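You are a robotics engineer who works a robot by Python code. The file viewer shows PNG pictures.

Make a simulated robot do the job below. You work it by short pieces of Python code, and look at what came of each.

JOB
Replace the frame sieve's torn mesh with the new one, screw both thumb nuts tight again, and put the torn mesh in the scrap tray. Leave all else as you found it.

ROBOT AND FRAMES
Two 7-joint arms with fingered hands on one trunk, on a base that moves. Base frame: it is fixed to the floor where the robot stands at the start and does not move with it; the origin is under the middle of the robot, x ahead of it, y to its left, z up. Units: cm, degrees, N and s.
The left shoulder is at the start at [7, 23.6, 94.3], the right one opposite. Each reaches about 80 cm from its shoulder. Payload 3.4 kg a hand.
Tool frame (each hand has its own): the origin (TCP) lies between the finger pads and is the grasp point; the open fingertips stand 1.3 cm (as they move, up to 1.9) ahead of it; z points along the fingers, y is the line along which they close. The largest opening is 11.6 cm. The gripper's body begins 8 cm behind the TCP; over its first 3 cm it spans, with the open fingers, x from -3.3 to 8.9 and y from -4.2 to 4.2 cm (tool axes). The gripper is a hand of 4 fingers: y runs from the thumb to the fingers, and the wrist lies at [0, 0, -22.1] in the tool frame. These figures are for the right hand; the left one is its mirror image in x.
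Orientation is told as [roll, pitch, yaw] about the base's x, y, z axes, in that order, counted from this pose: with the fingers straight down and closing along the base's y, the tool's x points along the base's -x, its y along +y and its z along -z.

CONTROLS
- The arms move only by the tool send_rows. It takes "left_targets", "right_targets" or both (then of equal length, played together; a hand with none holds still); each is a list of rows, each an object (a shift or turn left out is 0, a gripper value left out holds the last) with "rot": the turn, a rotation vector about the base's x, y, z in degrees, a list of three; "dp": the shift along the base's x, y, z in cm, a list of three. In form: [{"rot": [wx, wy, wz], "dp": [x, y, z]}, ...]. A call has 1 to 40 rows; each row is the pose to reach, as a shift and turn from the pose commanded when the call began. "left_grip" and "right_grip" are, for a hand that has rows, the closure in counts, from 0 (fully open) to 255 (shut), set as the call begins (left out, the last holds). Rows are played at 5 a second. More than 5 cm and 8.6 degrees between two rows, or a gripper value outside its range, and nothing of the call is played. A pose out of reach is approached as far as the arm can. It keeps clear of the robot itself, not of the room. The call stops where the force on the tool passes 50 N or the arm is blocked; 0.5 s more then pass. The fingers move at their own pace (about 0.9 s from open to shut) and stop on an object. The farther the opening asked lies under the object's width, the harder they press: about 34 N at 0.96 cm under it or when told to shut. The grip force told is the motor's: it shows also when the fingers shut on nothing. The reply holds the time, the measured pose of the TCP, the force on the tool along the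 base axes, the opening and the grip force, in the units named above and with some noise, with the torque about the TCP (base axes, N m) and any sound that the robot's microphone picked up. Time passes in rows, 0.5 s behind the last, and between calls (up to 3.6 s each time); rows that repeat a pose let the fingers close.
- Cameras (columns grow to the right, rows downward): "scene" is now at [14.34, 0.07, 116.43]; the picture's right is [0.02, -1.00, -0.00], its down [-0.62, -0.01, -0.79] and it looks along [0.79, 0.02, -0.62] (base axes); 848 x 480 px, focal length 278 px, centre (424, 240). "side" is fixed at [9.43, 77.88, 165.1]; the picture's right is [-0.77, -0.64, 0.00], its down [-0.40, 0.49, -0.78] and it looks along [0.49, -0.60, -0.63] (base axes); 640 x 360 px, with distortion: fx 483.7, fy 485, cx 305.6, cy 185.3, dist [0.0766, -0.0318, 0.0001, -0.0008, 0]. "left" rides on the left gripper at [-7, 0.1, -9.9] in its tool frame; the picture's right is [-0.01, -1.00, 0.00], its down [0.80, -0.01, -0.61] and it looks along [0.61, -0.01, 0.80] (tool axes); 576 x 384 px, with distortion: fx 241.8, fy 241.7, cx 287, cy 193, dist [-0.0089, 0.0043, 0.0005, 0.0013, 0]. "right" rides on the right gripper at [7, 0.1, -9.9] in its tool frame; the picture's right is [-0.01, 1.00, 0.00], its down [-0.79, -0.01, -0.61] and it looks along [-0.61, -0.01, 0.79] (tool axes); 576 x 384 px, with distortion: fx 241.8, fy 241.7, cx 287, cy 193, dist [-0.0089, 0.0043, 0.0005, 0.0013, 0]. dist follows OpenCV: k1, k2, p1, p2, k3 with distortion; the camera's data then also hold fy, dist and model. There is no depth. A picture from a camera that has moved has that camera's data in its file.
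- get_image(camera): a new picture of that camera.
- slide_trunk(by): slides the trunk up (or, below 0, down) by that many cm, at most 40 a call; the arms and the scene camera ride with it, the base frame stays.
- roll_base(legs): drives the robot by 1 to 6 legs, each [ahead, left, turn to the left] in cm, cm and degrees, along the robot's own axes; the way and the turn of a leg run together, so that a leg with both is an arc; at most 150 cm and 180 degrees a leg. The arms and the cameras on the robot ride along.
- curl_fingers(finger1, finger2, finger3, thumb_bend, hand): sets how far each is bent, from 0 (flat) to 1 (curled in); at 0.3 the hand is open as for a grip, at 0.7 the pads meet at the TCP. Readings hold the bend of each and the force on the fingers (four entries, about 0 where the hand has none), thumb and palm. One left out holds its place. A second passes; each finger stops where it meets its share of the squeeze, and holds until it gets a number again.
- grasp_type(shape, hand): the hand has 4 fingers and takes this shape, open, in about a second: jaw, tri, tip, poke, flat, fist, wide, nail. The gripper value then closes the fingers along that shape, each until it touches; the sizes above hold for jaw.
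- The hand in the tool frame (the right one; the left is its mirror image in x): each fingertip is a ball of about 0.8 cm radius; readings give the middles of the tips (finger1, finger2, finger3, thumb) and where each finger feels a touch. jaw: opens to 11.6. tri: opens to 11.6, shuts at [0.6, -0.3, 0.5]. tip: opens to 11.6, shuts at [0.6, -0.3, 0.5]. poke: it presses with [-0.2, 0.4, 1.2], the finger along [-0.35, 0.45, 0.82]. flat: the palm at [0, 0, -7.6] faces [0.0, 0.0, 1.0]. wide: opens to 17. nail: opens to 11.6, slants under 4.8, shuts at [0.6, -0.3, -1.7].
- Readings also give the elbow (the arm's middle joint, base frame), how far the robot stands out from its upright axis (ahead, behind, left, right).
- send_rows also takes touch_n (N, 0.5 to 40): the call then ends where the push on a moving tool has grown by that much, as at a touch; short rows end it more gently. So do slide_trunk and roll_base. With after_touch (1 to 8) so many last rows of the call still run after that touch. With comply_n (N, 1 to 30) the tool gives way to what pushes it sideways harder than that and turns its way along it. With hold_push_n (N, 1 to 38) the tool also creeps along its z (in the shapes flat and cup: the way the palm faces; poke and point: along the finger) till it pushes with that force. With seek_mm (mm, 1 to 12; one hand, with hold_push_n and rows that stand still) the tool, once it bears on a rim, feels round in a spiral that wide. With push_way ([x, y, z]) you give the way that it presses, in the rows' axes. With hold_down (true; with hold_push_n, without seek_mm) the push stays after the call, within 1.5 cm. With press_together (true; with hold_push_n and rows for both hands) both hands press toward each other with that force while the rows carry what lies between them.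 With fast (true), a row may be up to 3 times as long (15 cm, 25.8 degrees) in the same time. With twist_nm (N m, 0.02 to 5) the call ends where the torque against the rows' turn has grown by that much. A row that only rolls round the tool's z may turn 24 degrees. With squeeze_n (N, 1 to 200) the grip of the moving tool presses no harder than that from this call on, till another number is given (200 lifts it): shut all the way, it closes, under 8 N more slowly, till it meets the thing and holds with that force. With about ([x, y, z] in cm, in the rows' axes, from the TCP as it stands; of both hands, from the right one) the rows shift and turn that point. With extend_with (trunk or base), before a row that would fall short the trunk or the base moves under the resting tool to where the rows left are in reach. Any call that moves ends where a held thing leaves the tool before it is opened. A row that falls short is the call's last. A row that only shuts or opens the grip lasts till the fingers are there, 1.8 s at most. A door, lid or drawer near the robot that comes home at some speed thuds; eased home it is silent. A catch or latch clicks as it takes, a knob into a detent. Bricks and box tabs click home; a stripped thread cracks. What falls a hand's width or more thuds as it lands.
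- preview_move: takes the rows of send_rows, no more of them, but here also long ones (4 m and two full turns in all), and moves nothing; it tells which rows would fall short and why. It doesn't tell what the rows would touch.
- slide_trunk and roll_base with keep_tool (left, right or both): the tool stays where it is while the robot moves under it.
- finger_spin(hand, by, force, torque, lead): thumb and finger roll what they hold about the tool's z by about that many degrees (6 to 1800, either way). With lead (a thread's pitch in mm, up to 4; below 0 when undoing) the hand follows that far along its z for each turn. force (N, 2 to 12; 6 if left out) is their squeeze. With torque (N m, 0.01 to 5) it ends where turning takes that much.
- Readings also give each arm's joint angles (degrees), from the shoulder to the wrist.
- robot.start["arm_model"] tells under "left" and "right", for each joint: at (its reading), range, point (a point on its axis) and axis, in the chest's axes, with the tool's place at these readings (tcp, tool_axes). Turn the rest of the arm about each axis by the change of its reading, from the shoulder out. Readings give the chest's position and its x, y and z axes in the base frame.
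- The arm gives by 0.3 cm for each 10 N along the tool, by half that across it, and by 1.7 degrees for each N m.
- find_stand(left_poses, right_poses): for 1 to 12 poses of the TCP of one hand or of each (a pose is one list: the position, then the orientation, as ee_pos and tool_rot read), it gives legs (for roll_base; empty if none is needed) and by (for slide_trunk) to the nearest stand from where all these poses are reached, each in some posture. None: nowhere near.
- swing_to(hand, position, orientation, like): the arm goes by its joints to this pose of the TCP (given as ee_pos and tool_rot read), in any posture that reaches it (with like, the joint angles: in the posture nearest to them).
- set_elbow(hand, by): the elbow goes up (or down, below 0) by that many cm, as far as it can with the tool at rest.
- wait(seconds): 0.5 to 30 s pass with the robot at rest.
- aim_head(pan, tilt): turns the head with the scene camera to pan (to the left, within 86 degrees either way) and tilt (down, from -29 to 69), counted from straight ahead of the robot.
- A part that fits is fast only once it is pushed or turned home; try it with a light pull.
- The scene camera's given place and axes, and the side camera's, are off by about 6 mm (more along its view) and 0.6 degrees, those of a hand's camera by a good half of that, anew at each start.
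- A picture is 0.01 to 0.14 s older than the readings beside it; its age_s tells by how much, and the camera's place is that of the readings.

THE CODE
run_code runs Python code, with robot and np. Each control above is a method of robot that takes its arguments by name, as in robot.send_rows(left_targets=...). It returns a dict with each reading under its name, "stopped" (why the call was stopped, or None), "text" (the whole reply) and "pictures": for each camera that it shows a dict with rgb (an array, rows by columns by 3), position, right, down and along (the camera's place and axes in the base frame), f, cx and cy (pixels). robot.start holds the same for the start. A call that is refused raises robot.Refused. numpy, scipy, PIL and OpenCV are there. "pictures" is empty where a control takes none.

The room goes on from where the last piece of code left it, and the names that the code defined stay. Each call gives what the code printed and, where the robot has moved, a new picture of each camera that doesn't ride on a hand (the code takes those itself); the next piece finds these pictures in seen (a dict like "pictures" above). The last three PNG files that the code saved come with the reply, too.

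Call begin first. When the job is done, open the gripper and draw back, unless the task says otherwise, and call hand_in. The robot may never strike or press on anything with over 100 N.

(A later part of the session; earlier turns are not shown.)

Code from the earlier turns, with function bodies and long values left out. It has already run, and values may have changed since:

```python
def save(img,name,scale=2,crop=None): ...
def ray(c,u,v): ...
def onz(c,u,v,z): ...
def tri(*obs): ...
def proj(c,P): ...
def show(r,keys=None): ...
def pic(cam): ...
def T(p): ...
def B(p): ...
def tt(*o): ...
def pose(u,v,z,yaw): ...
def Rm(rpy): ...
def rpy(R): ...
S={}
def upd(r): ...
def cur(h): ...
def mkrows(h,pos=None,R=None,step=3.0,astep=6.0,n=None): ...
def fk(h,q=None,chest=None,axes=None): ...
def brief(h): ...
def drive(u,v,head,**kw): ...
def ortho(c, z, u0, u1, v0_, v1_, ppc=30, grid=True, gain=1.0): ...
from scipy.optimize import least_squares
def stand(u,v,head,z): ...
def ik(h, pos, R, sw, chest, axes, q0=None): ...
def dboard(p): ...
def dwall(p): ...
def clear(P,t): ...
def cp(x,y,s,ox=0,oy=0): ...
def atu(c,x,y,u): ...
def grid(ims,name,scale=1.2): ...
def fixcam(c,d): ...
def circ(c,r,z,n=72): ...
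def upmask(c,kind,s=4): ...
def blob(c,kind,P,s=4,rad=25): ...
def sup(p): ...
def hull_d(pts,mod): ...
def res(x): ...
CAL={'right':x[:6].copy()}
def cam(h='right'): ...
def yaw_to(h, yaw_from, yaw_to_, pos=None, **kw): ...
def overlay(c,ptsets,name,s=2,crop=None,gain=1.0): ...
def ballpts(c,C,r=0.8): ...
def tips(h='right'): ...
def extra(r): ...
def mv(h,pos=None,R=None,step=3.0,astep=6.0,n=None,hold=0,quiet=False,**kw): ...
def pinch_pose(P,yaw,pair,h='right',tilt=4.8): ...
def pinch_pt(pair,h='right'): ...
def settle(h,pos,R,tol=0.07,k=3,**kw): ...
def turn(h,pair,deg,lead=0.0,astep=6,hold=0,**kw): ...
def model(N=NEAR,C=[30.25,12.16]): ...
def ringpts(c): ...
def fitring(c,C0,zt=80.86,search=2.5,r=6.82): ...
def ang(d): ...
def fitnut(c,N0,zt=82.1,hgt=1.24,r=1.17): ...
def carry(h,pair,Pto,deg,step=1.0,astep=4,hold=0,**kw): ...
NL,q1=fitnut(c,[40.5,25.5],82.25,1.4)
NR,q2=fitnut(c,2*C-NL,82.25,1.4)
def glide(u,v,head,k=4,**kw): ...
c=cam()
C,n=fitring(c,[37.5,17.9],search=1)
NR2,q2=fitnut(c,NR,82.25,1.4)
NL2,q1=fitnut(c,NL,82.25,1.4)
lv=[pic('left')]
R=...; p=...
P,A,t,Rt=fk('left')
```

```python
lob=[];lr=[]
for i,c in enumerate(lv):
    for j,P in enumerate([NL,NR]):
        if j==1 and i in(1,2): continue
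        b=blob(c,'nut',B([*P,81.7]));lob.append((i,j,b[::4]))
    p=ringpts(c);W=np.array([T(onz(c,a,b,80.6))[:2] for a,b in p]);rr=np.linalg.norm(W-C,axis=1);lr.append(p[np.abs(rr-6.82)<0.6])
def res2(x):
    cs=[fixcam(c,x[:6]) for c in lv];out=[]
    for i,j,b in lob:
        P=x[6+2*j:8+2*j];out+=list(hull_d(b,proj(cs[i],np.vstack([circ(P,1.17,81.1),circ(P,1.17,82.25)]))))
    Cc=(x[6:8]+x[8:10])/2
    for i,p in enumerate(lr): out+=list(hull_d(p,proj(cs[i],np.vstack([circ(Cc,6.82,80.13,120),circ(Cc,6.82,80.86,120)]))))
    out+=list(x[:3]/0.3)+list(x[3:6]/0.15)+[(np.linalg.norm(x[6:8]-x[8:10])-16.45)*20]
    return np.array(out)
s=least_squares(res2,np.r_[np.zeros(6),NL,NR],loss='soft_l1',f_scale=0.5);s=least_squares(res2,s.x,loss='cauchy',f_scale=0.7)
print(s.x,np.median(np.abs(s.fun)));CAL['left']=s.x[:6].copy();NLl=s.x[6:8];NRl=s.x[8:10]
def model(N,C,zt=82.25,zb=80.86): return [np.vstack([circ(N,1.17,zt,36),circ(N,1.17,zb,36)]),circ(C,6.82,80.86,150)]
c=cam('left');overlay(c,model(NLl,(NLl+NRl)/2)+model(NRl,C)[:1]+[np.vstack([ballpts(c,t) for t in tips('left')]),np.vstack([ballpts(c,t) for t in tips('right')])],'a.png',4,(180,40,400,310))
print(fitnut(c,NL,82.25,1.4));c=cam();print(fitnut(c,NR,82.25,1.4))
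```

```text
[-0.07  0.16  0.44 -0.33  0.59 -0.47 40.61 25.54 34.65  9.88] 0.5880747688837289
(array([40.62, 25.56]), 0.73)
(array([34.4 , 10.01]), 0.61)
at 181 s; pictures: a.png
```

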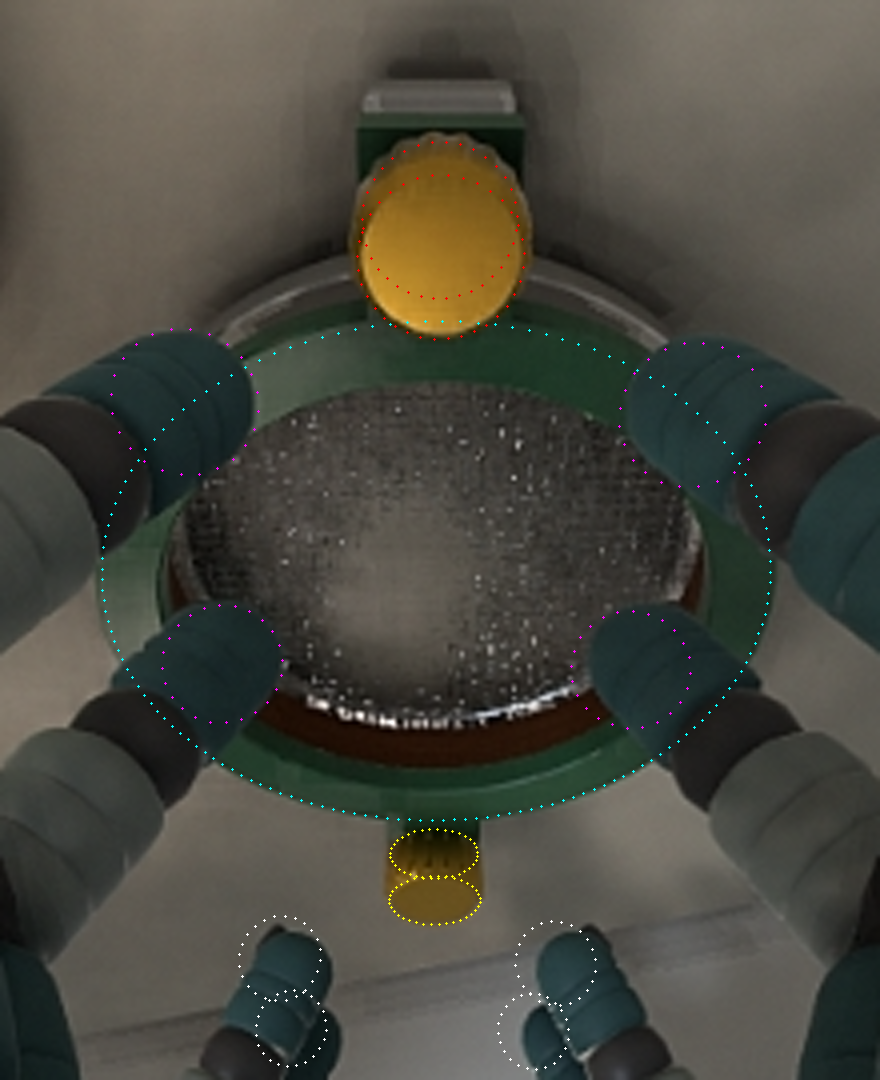

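```python
NR=np.array([34.42,10.05]);NL=np.array([40.6,25.5])
for h,N in[('right',NR),('left',NL)]:
    p,R=pinch_pose([*N,81.7],93,'A',h);mv(h,p,R,step=0.6,touch_n=4,quiet=True);settle(h,p,R);print(T(pinch_pt('A',h)))
a=overlay(cam(),[circ(NR,1.17,82.25,36)],None,4,(200,70,380,230));b=overlay(cam('left'),[circ(NL,1.17,82.25,36)],None,4,(200,70,380,230))
for h in('right','left'):
    r=mv(h,n=1,hold=4,**{h+'_grip':255},squeeze_n=20,quiet=True);print(S[h+'_fingertips'],S[h+'_touch'],S[h+'_finger forces'],S[h+'_ft_force'])
c0=cam();c1=cam('left')
grid([a,b,overlay(c0,[],None,4,(200,70,380,230)),overlay(c1,[],None,4,(200,70,380,230))],'a.png',1)
```

```text
[34.37 10.05 81.68]
[40.47 25.38 81.56]
[[1.88, 1.82, 0.34], [-1.93, 0.58, 0.33], [-1.95, -0.46, 0.24], [1.89, -1.84, 0.4]] [[1.94, 1.21, 0.33], None, None, [1.74, -1.34, 0.42]] [16.3, 0.1, 0.1, 0.0, 17.0, 0.0] [0.9, -0.4, 0.2]
[[-1.89, 1.91, 0.36], [1.96, 0.49, 0.41], [1.95, -0.32, 0.4], [-1.73, -1.63, 0.45]] [[-1.89, 1.52, 0.36], None, None, [-1.86, -1.24, 0.31]] [18.7, 0.0, 0.1, 0.0, 18.2, 0.0] [-0.8, -0.6, -0.8]
at 193 s; pictures: scene, side, a.png
```

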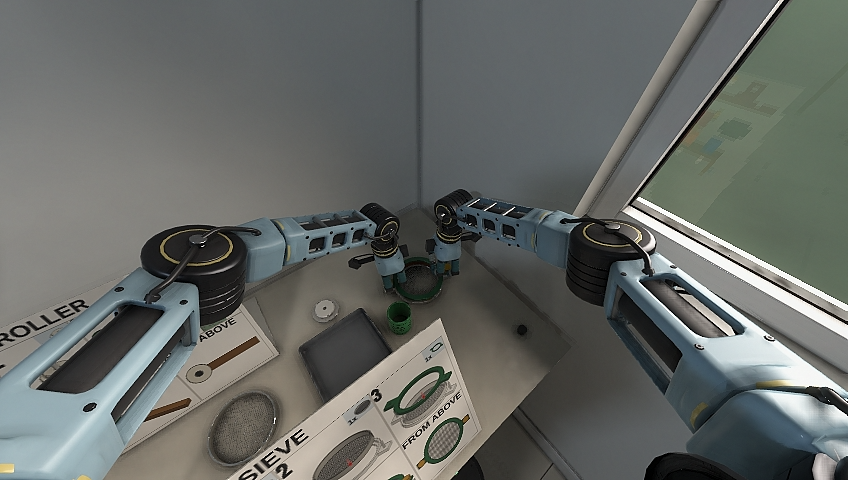

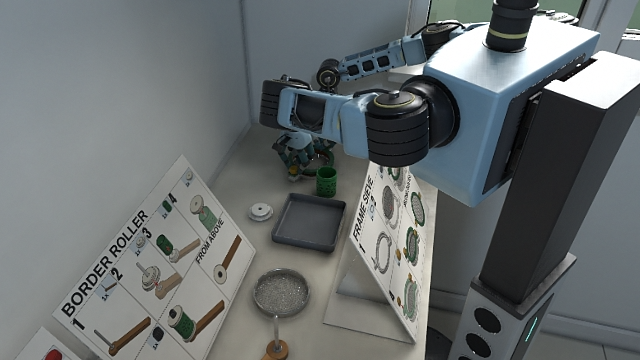

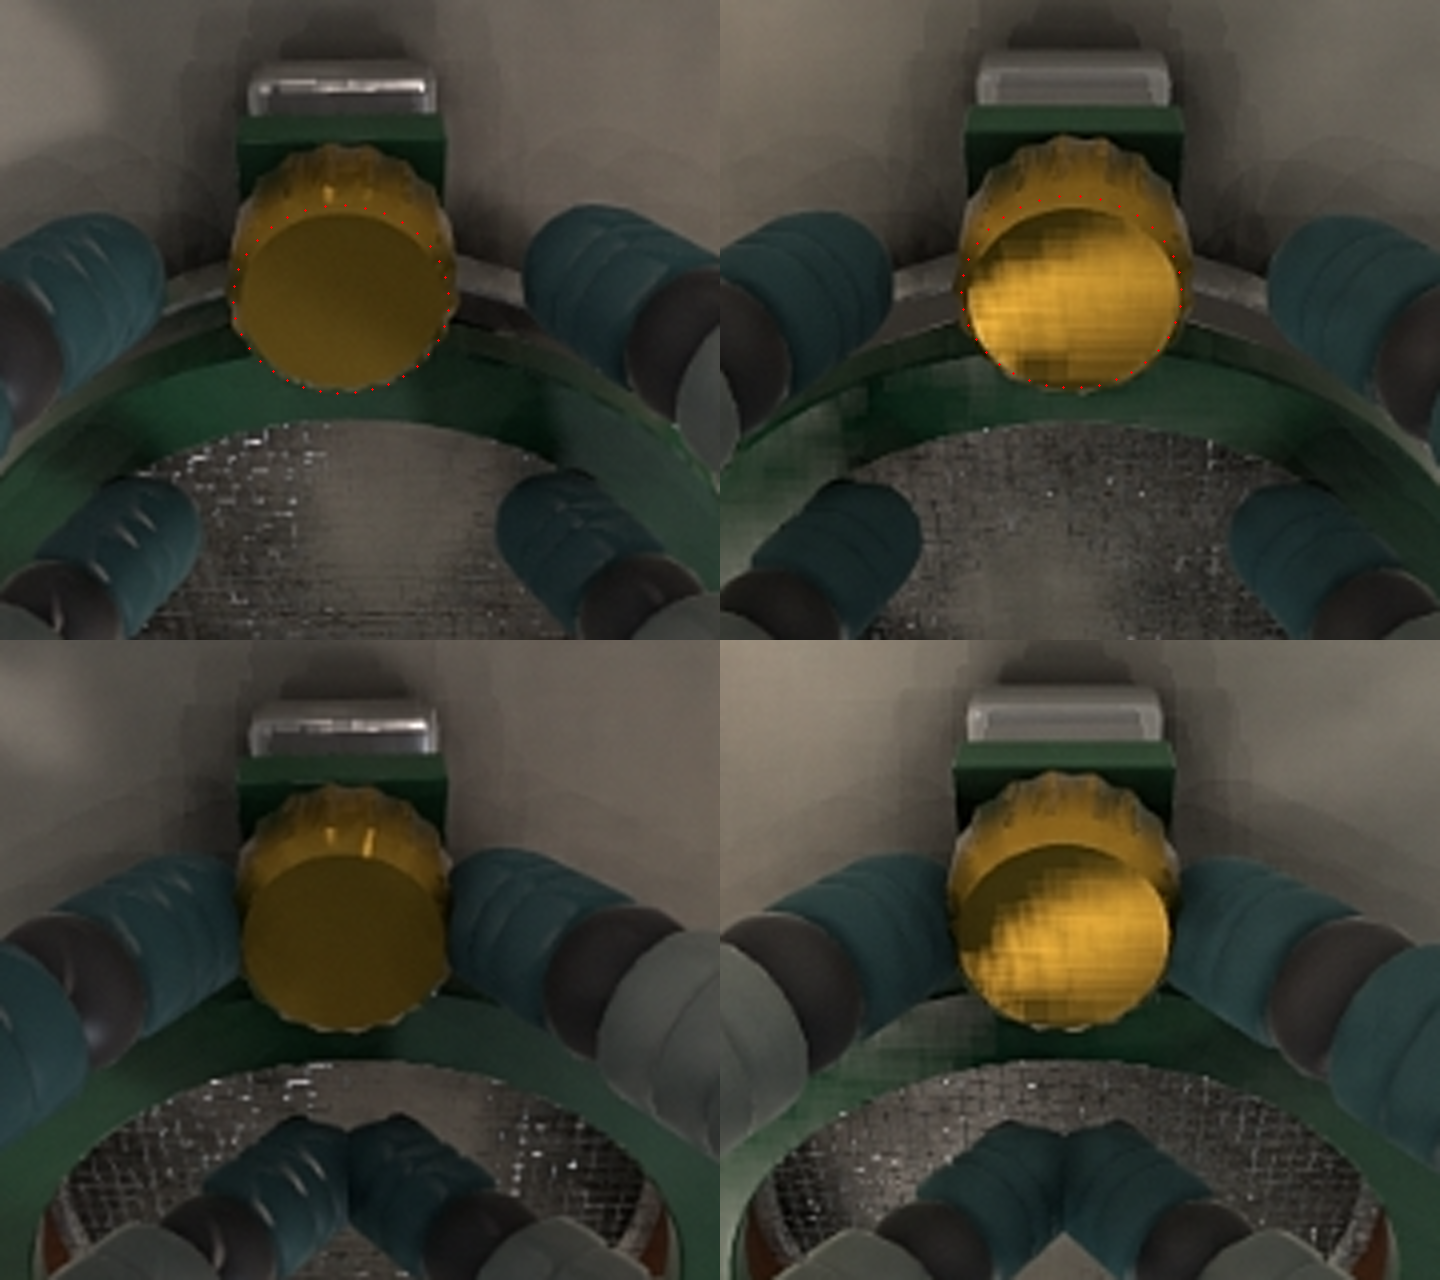

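```python
def mz(h,pair='A'):
    rr=(pinch_pt(pair,h)-cur(h)[0])/100;F=np.array(S.get(h+'_mean force') or S[h+'_ft_force']);F=np.array(S[h+'_ft_force'])
    return round(float(S[h+'_wrist_torque'][2]-np.cross(rr,F)[2]),3)
def turn(h,pair,deg,lead=0.0,astep=6,hold=0,**kw):
    n=max(1,int(np.ceil(abs(deg)/astep)))
    ab=(pinch_pt(pair,h)-cur(h)[0]).tolist()
    rows=[{'rot':[0,0,deg*(i+1)/n],'dp':[0,0,lead*deg/360*(i+1)/n]} for i in range(n)]
    rows+=[rows[-1]]*hold
    r=upd(robot.send_rows(**{h+'_targets':rows},about=ab,**kw));extra(r)
    o='left' if h=='right' else 'right'
    print(h,'turn',deg,'yaw',S[h+'_tool_rot'][2],'P',T(pinch_pt(pair,h)),'F',S[h+'_ft_force'],'Mz',mz(h,pair),'Fother',S[o+'_ft_force'],'tips',[S[h+'_fingertips'][i][1] for i in(0,3)],'ff',S[h+'_finger forces'][0])
    return r
ims=[]
for i in range(7):
    turn('right','A',6,astep=3);ims.append(cam())
grid([overlay(k,[],None,4,(200,70,380,230)) for k in(ims[0],ims[2],ims[4],ims[6])],'a.png',1)
```

```text
right turn 6 yaw 98.7 P [34.28  9.94 81.58] F [1.2, -1.6, -0.4] Mz -0.108 Fother [-2.3, -0.1, 0.5] tips [1.82, -1.84] ff 16.8
right turn 6 yaw 104.8 P [34.38  9.99 81.66] F [0.9, -2.8, 0.3] Mz -0.123 Fother [-0.6, 1.6, 0.1] tips [1.71, -1.73] ff 17.0
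right turn 6 yaw 110.5 P [34.39 10.1  81.69] F [0.7, -1.5, 0.4] Mz -0.122 Fother [-0.5, 1.0, 0.1] tips [1.71, -1.73] ff 18.3
right turn 6 yaw 116.8 P [34.31 10.11 81.6 ] F [0.7, 1.3, 0.2] Mz -0.232 Fother [-1.7, -1.2, 0.8] tips [1.71, -1.73] ff 18.8
   >> ['stopped in row 2 (left hand): the held thing left the tool; the commanded pose is now the measured one']
right turn 6 yaw 123.1 P [34.38 10.02 81.72] F [0.0, -0.1, -0.2] Mz 0.021 Fother [-0.4, 0.5, 1.1] tips [0.84, -0.93] ff 0.0
right turn 6 yaw 129.0 P [34.23 10.08 81.62] F [0.2, -0.7, 0.5] Mz -0.005 Fother [-0.6, 0.6, 2.2] tips [0.29, -0.4] ff 0.1
right turn 6 yaw 134.6 P [34.21 10.06 81.55] F [-0.8, -0.5, -0.8] Mz 0.007 Fother [0.6, 0.0, 1.6] tips [0.29, -0.4] ff 0.0
at 200 s; pictures: scene, side, a.png
```

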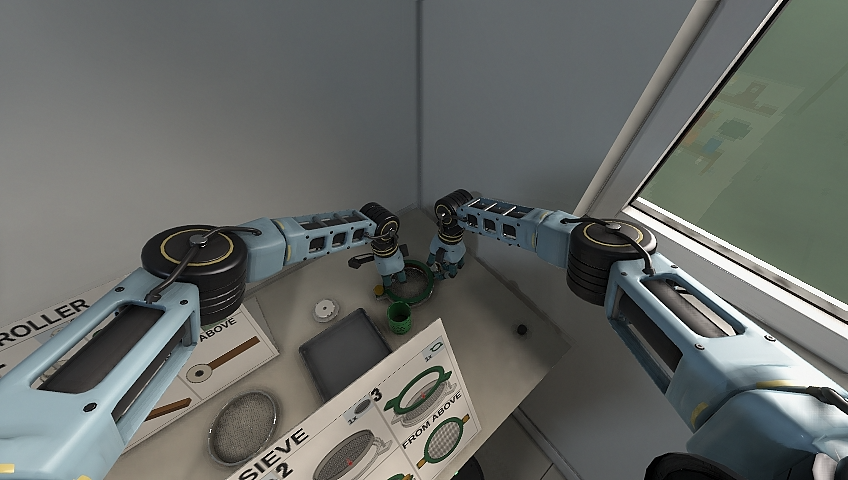

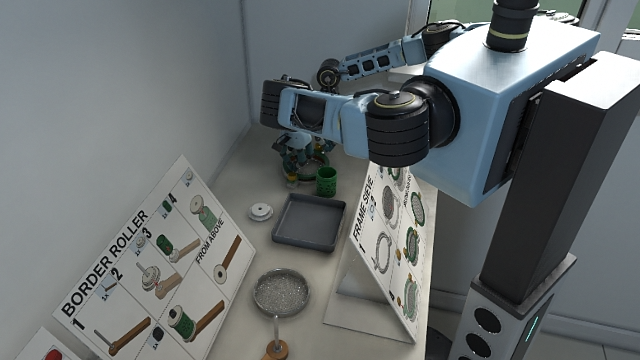

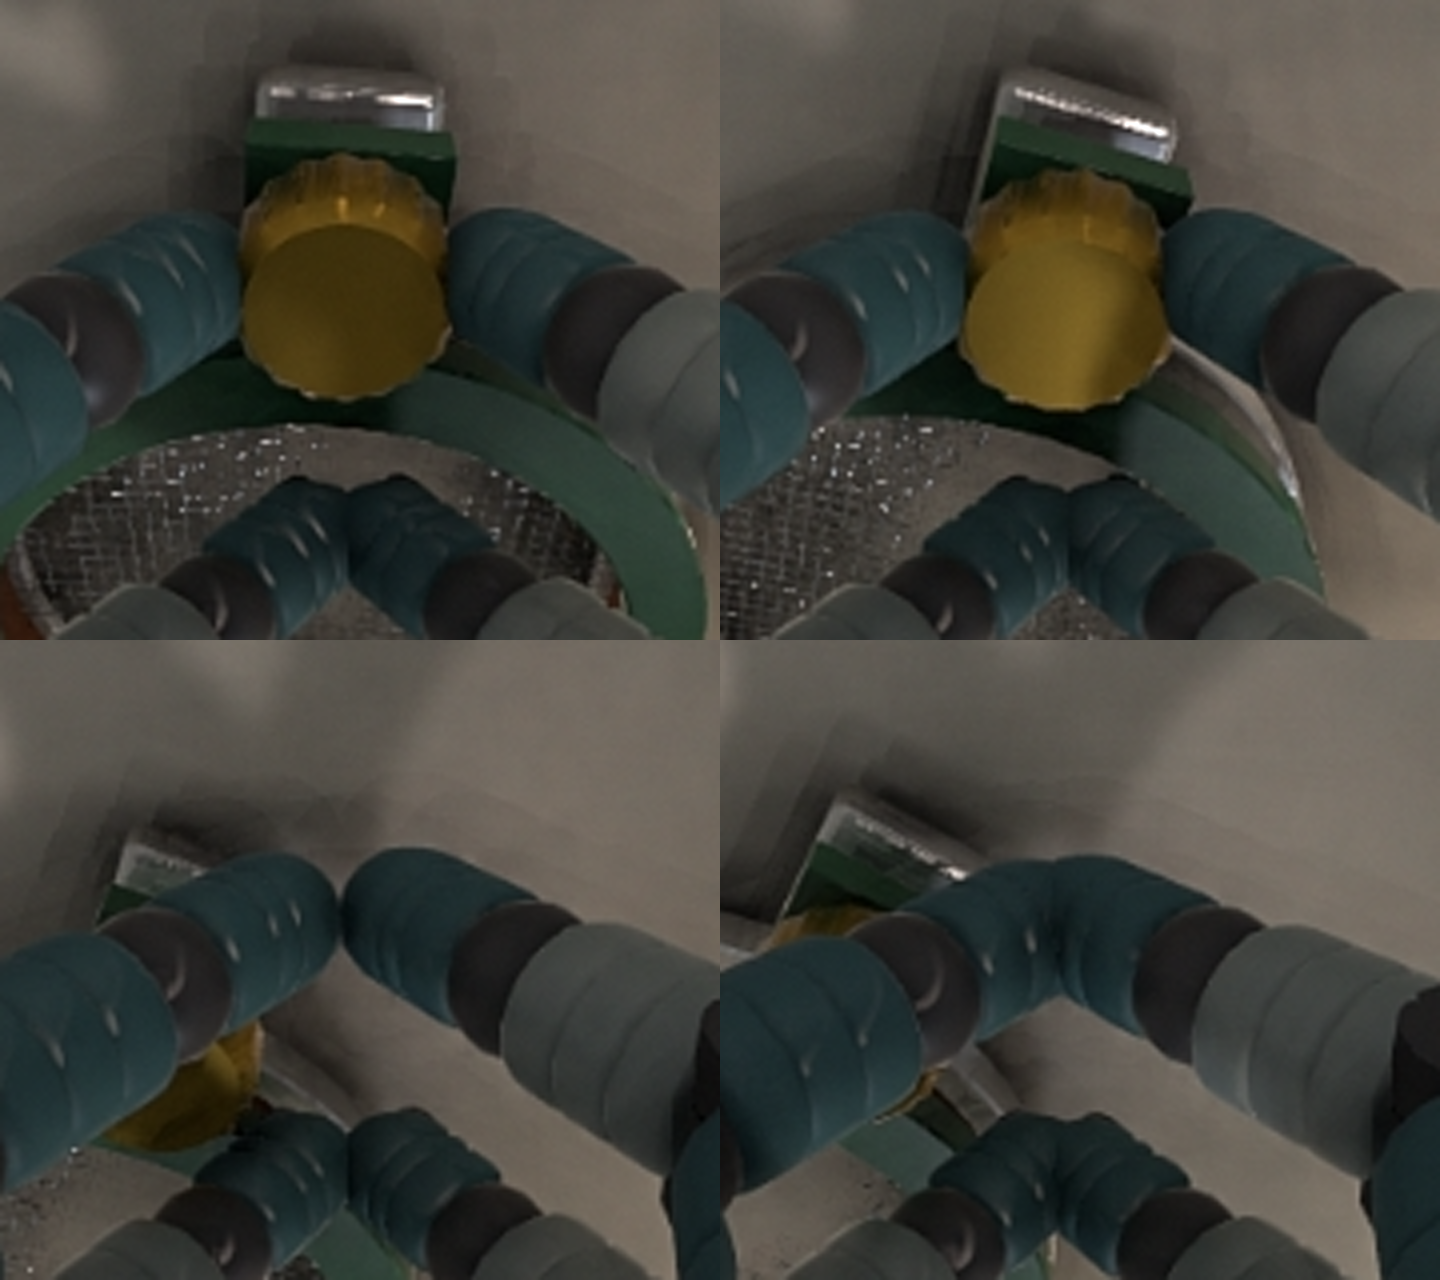

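```python
print(S['left_fingertips'],S['left_finger forces'],S['left_touch'] if 'left_touch' in S else None)
for h in('right','left'):
    p,R=cur(h);mv(h,p+[0,0,4.5],step=0.7,touch_n=5,quiet=True);mv(h,n=1,hold=2,**{h+'_grip':150},quiet=True)
p,R=pinch_pose([*NR,87],93,'A');mv('right',p,R)
a=cam();b=cam('left')
NR,q=fitnut(a,[35.5,12],82.25,1.4);NL,q1=fitnut(b,[41,28],82.25,1.4);print(NR,q,NL,q1,np.linalg.norm(NR-NL),ang(NR-NL))
grid([overlay(a,model(NR,(NR+NL)/2),None,3,(150,0,430,300)),overlay(b,model(NL,(NR+NL)/2),None,3,(150,0,430,300))],'a.png',1)
```

```text
[[-1.84, 0.35, 0.35], [1.95, 0.26, 0.44], [1.86, -0.37, 0.46], [-1.95, -0.21, 0.24]] [0.0, 0.0, 0.0, 0.1, 0.1, 0.0] [None, None, None, [-2.37, -0.99, 1.36]]
right stop: None | T [35.08 11.76 87.65] B [82.82, -19.12, 87.65] rot [0.2, -5.0, 93.1] F [-0.8, 0.5, -0.2] M [0.02, 0.0, 0.01] w 4.74 ff 0.0
   q [77.2, 17.1, -97.4, 58.0, -90.3, 71.5, 29.7] sh [-13.84  27.27 124.78] el [  5.15   8.43 118.41] wr [ 34.35  10.2  109.82] t 209.0
[36.29 12.5 ] 0.85 [40.23 28.69] 0.69 16.66946057164265 -103.68264477950534
at 209 s; pictures: scene, side, a.png
```

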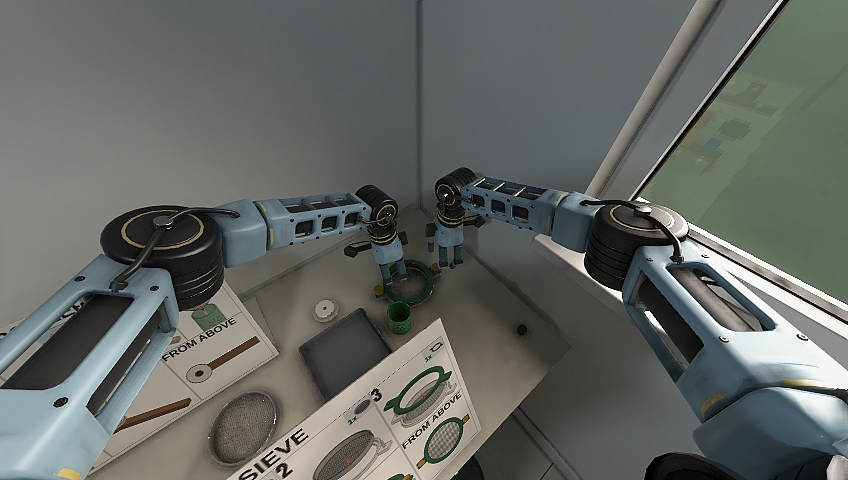

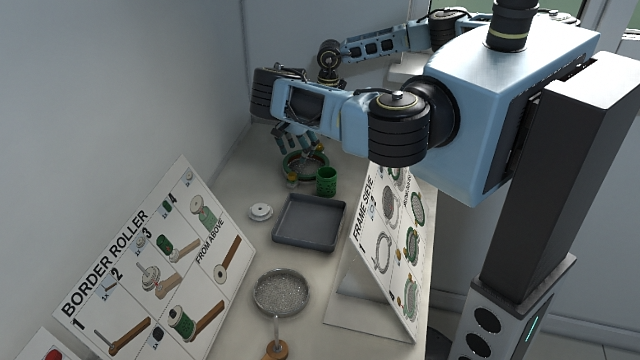

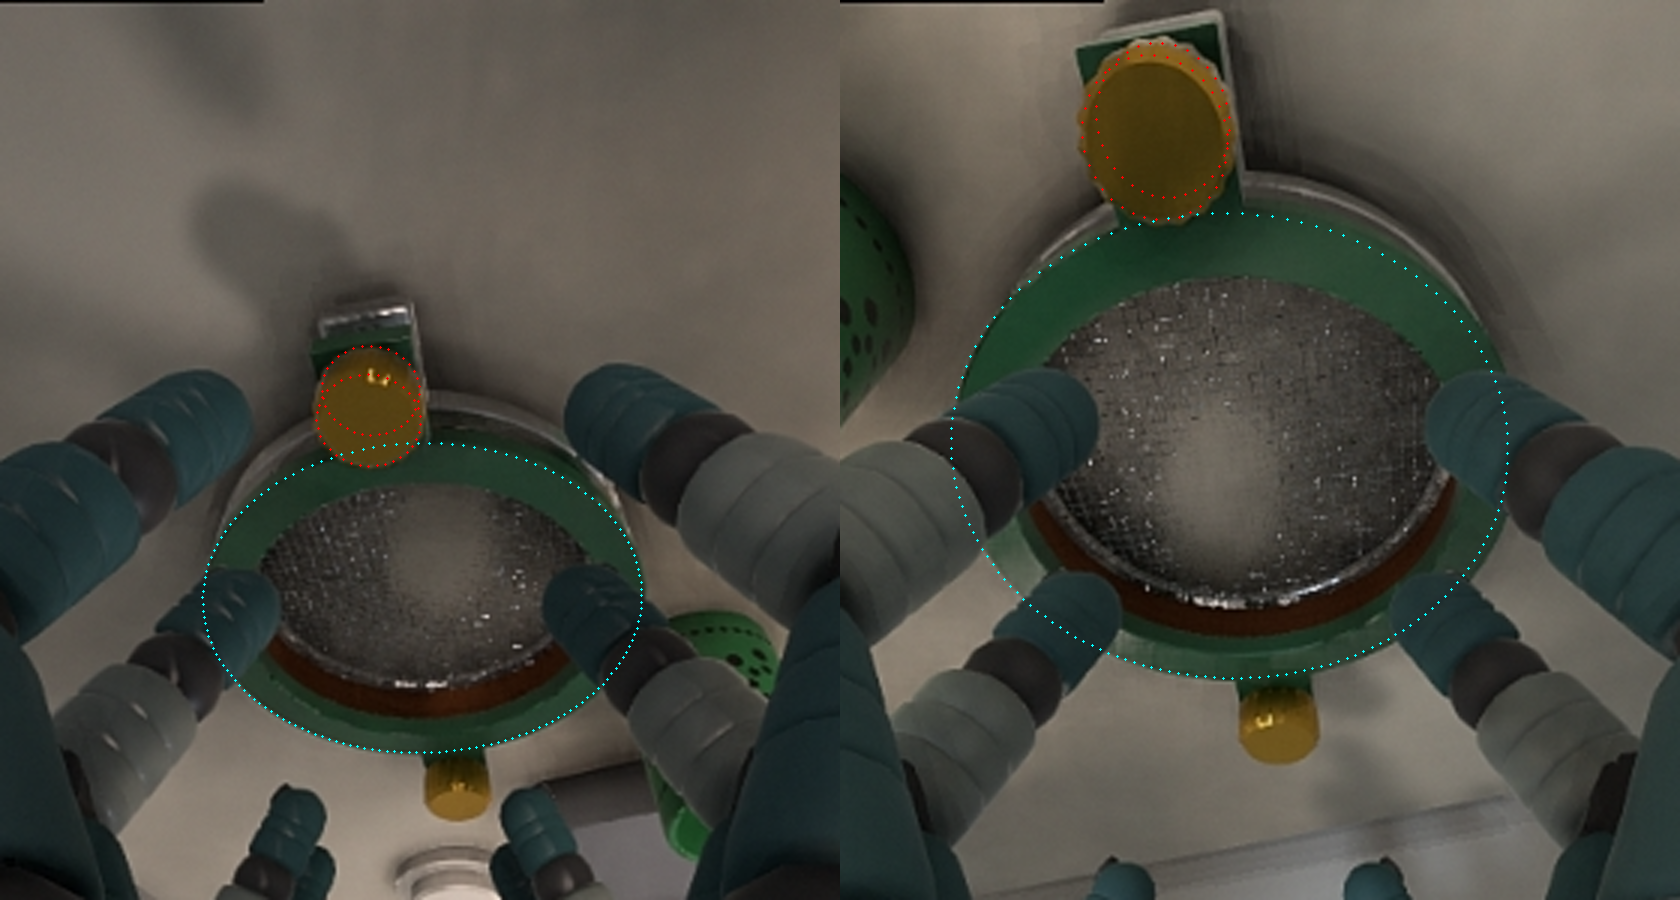

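```python
def nut_aim(h,N,yaw,zt=82.25,up=2.0,grip=165):
    # hover, measure, return refined position
    p,R=pinch_pose([*N,zt-0.55+up],yaw,'A',h);mv(h,p,R,step=2,astep=8,hold=1,quiet=True,**{h+'_grip':grip})
    N2,q=fitnut(cam(h),N,zt,1.4,1.2);print('nut',N2,q,'d',N2-N);return N2
def nut_grip(h,N,yaw,z,sq):
    p,R=pinch_pose([*N,z],yaw,'A',h);mv(h,p,R,step=0.6,touch_n=4,quiet=True);settle(h,p,R)
    mv(h,n=1,hold=4,**{h+'_grip':255},squeeze_n=sq,quiet=True)
    print(h,'grip P',T(pinch_pt('A',h)),[S[h+'_fingertips'][i] for i in(0,3)],[S[h+'_touch'][i] for i in(0,3)] if h+'_touch' in S else None,S[h+'_finger forces'],S[h+'_ft_force'])
p,R=cur('left');mv('left',p+[0,0,2],quiet=True)
NR=nut_aim('right',NR,101)
nut_grip('right',NR,101,81.7,12)
carry('right','A',[34.5,11],-17,step=0.4,astep=3)
mv('right',n=1,hold=3,right_grip=165,quiet=True)
p,R=cur('right');mv('right',p+[0,0,4.5],step=1.5,quiet=True)
a=cam();b=cam('left')
NR,q=fitnut(a,[34.5,11],82.25,1.4,1.2);NL,q1=fitnut(b,[42,25.7],82.25,1.4,1.2);print(NR,q,NL,q1,np.linalg.norm(NR-NL),ang(NL-NR))
grid([overlay(a,model(NR,(NR+NL)/2),None,3,(150,0,430,300)),overlay(b,model(NL,(NR+NL)/2),None,3,(150,0,430,300))],'a.png',1)
```

```text
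nut [36.37 12.51] 0.43 d [0.08 0.02]
right grip P [36.33 12.73 82.1 ] [[1.94, 1.44, 0.44], [1.88, -1.72, 0.44]] [[1.86, 1.25, 0.41], [1.92, -1.3, 0.43]] [0.0, 0.0, 0.0, 0.1, 0.1, 0.0] [0.4, 3.1, 3.7]
   >> ['stopped in row 7 (right hand): the held thing left the tool; the commanded pose is now the measured one']
carry rot [0.0, -4.9, 84.1] P [34.5  10.55 81.78] F [1.8, -1.2, 4.1] M [-0.05, 0.09, 0.05] ff [5.2, 0.0, 0.0, 0.0, 0.1, 0.0] el [  5.8   10.6  115.84]
Traceback (most recent call last):
  File "code42", line 17, in <module>
    NR,q=fitnut(a,[34.5,11],82.25,1.4,1.2);NL,q1=fitnut(b,[42,25.7],82.25,1.4,1.2);print(NR,q,NL,q1,np.linalg.norm(NR-NL),ang(NL-NR))
                                                                                                                   ~~^~~
TypeError: unsupported operand type(s) for -: 'NoneType' and 'NoneType'
at 222 s; pictures: scene, side
```

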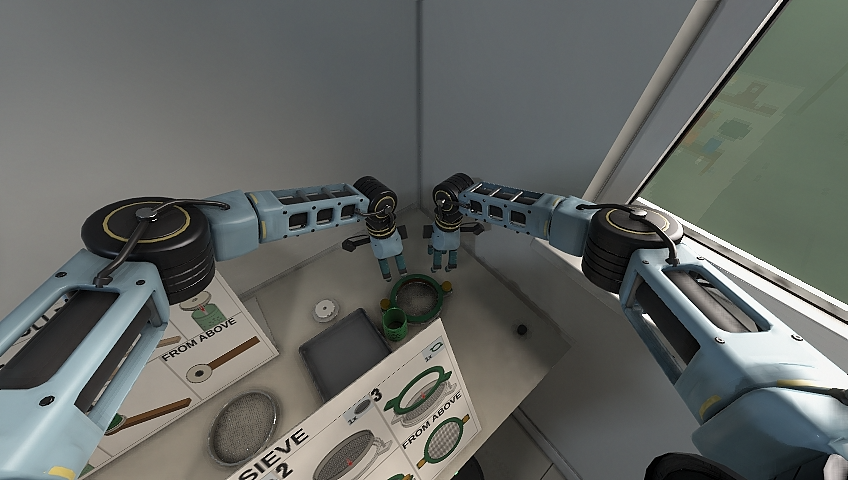

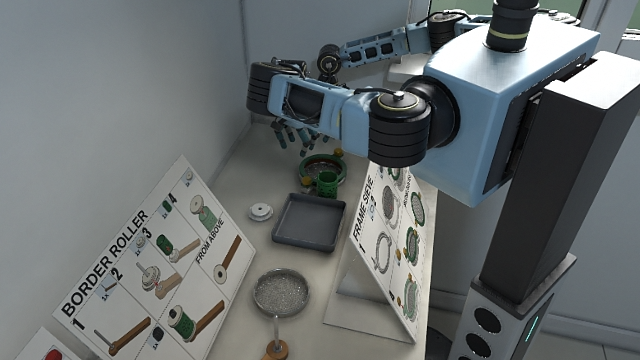

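```python
brief('right');brief('left')
grid([a,b],'a.png',1.5)
save(seen['scene'],'b.png',5,(290,200,540,380))
save(seen['side'],'c.png',6,(250,100,420,260))
```

```text
right stop: None | T [35.34 12.49 86.69] B [82.75, -18.35, 86.69] rot [-0.1, -5.0, 84.1] F [0.0, 0.1, 0.2] M [0.01, -0.03, 0.0] w 4.04 ff 0.0
   q [76.1, 16.7, -97.6, 58.3, -91.6, 69.7, 39.7] sh [-13.95  27.25 124.76] el [  5.07   8.62 117.87] wr [ 34.09  10.86 108.79] t 222.0
left stop: None | T [40.08 23.78 88.68] B [82.27, -6.11, 88.68] rot [0.1, 4.9, 93.0] F [-0.4, -0.4, 0.0] M [0.01, 0.04, -0.01] w 4.81 ff 0.0
   q [85.8, 10.4, -110.9, 64.0, -81.9, 64.2, 63.7] sh [ 11.95  66.73 124.72] el [ 35.99  53.71 121.65] wr [ 40.53  25.55 110.91] t 222.0
at 222 s; pictures: a.png, b.png, c.png
```

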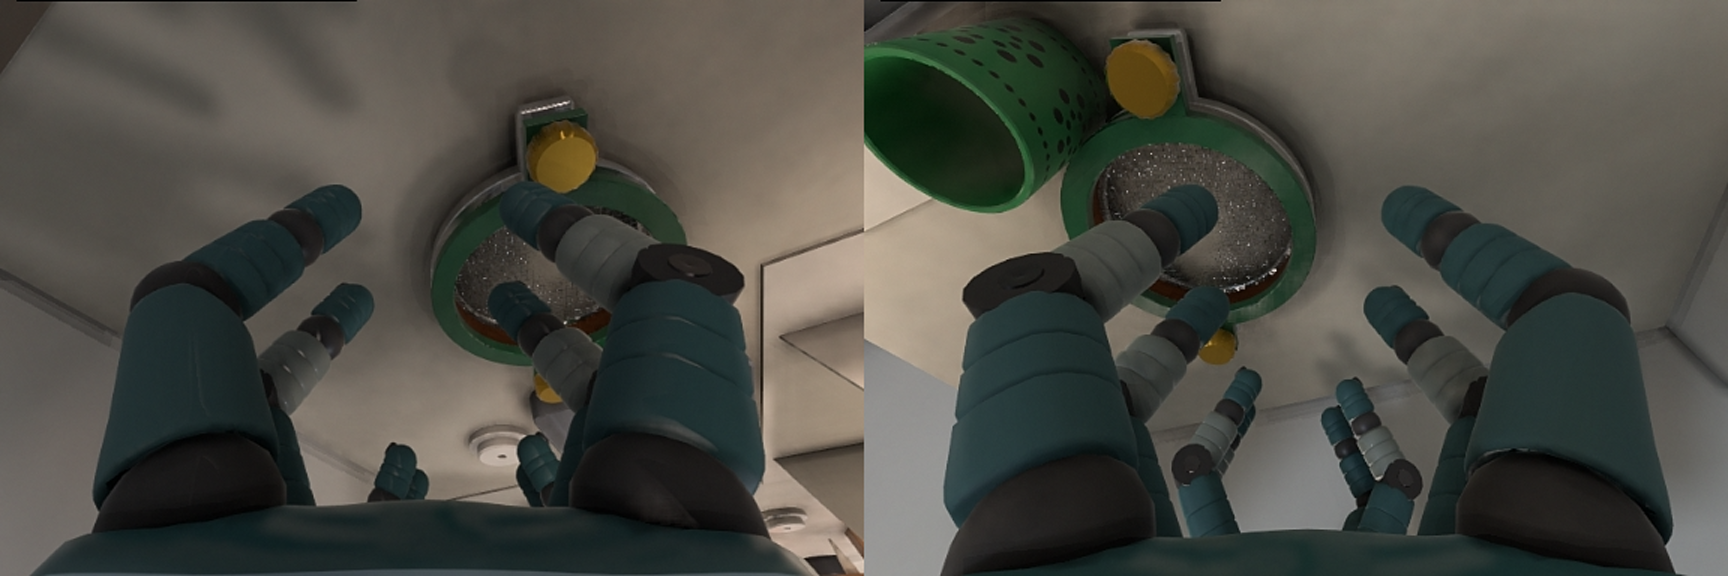

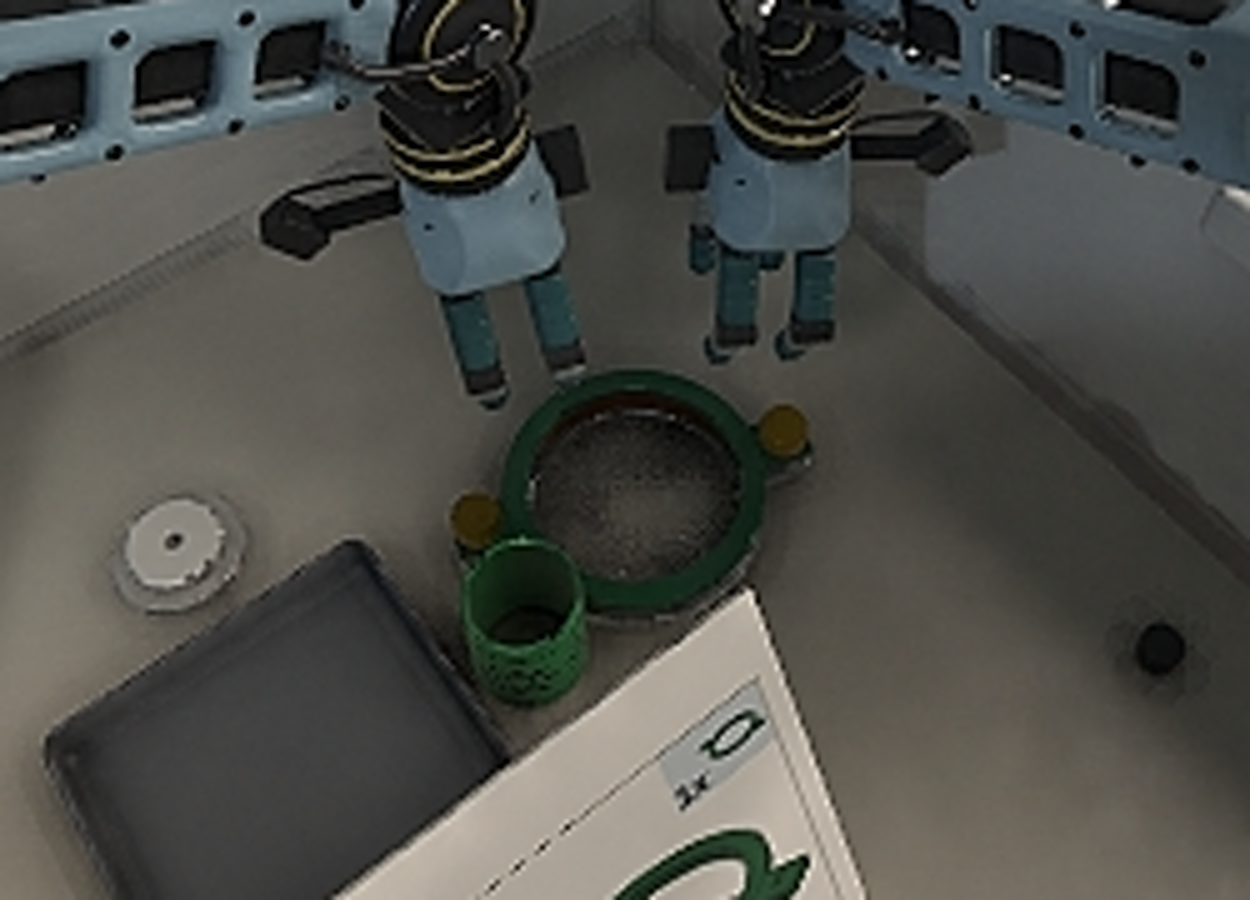

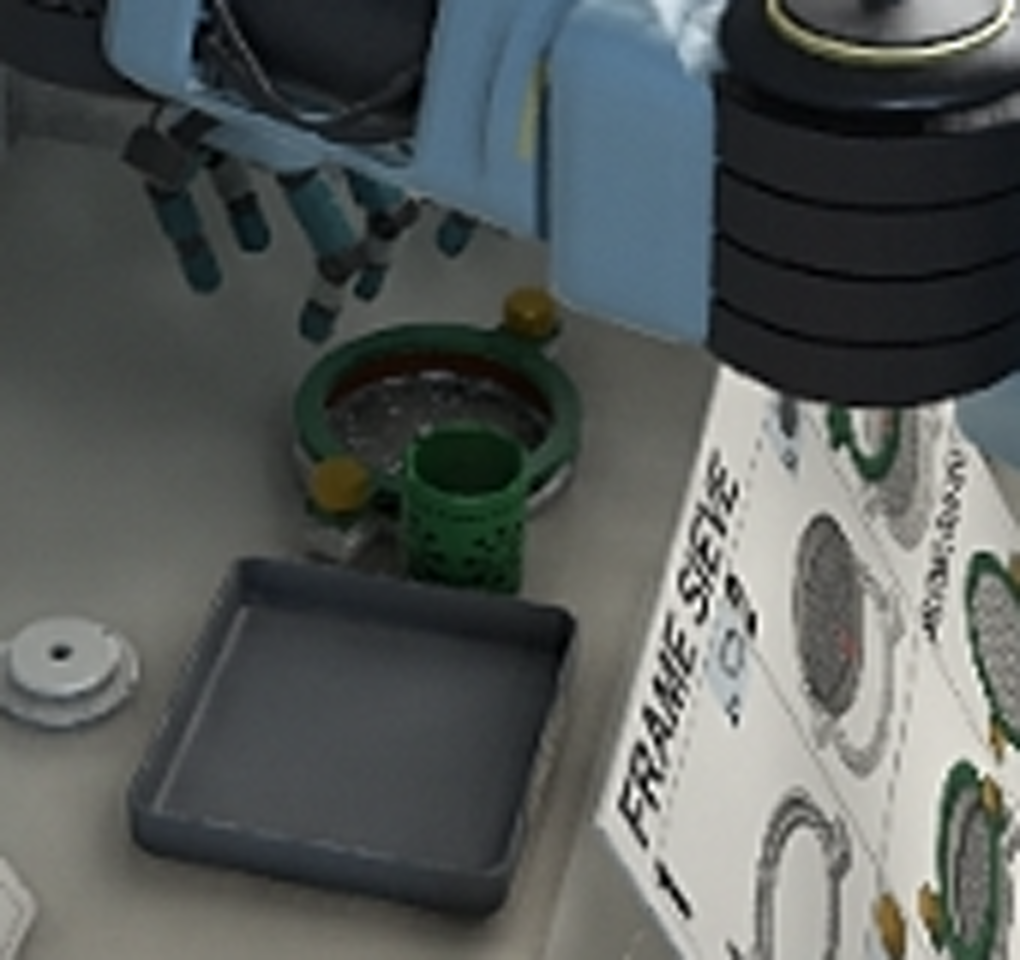

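```python
p,R=cur('left');mv('left',B([42,36,97]),R,quiet=True)
mv('right',B([31,17,92]),Rm([0,0,10]),right_grip=0,hold=1)
c=cam();C,n=fitring(c,[32.5,21],search=4);print(C,n)
e=np.array([np.cos(np.radians(68)),np.sin(np.radians(68))])
NL,q1=fitnut(c,C+8.25*e,82.25,1.4,1.2);NR,q=fitnut(c,C-8.25*e,82.25,1.4,1.2);print(NR,q,NL,q1)
overlay(c,[circ(C,6.82,80.86,150),circ([30.17,28.85],2.7,84.83),circ([30.17,28.85],2.7,78.1)],'a.png',2)
```

```text
right stop: None | T [30.91 16.98 91.94] B [76.84, -16.15, 91.94] rot [-0.3, -0.1, 10.0] F [-0.5, 0.7, -0.9] M [-0.01, -0.01, 0.01] w 11.57 ff 0.0
   q [81.8, 23.7, -97.5, 83.3, -96.7, 78.4, 132.5] sh [-13.8   27.38 124.88] el [  3.21   6.17 120.76] wr [ 30.85  17.32 114.32] t 227.1
[32.95 21.6 ] 146
[30.2  13.77] 0.69 [35.72 29.32] 0.47
at 227 s; pictures: scene, side, a.png
```

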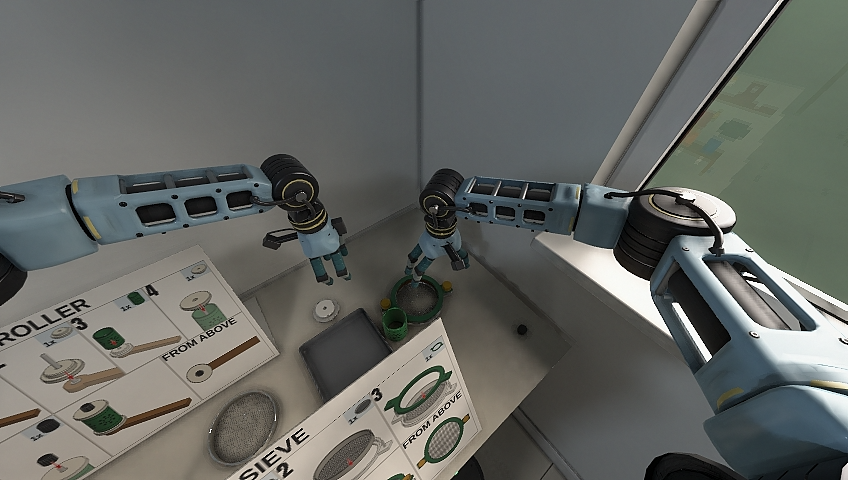

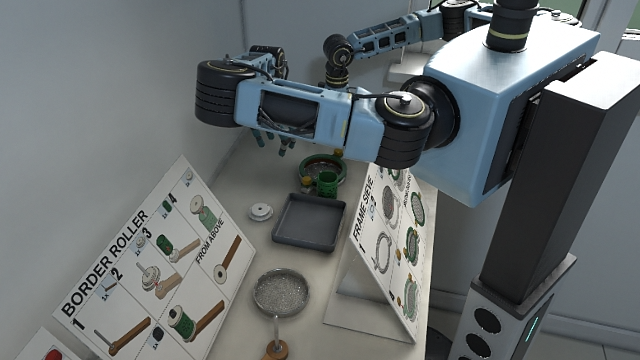

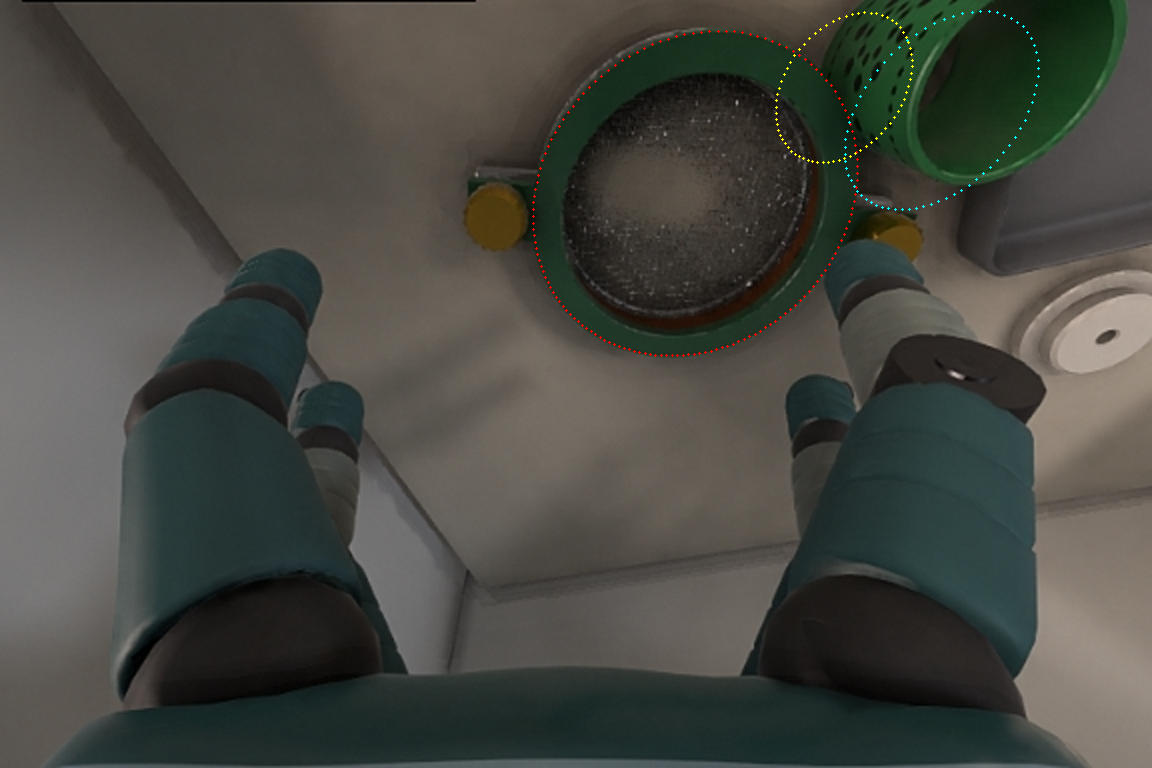

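```python
upd(robot.grasp_type(shape='jaw',hand='right'))
mv('right',B([*C,88]),Rm([0,0,145]),astep=8,right_grip=125,hold=1)
c=cam();C2,n=fitring(c,C,search=1);print(C2,n,S['right_fingertips'])
mv('right',B([*C2,83]),Rm([0,0,145]),step=1,quiet=True);settle('right',B([*C2,83]),Rm([0,0,145]))
c=cam();tp=tips();tp[:,2]=80.86
overlay(c,[circ(C2,6.82,80.86,150),circ(C2,5.42,80.86,150)]+[circ(T(t),0.8,80.86,24) for t in tp],'a.png',2)
```

```text
right stop: None | T [33.07 21.68 88.  ] B [76.81, -10.97, 88.0] rot [0.3, 0.0, 145.1] F [0.8, -0.2, -0.4] M [-0.04, 0.01, 0.0] w 5.89 ff 0.2
   q [79.9, 13.3, -102.6, 75.0, -96.2, 73.3, 0.5] sh [-13.85  27.36 124.99] el [  6.52   9.71 119.57] wr [ 32.93  21.89 110.43] t 231.9
[32.95 21.67] 132 [[1.91, 3.74, 0.51], [-1.85, 3.82, 0.52], [-1.92, -3.73, 0.42], [1.94, -3.83, 0.53]]
at 235 s; pictures: scene, side, a.png
```

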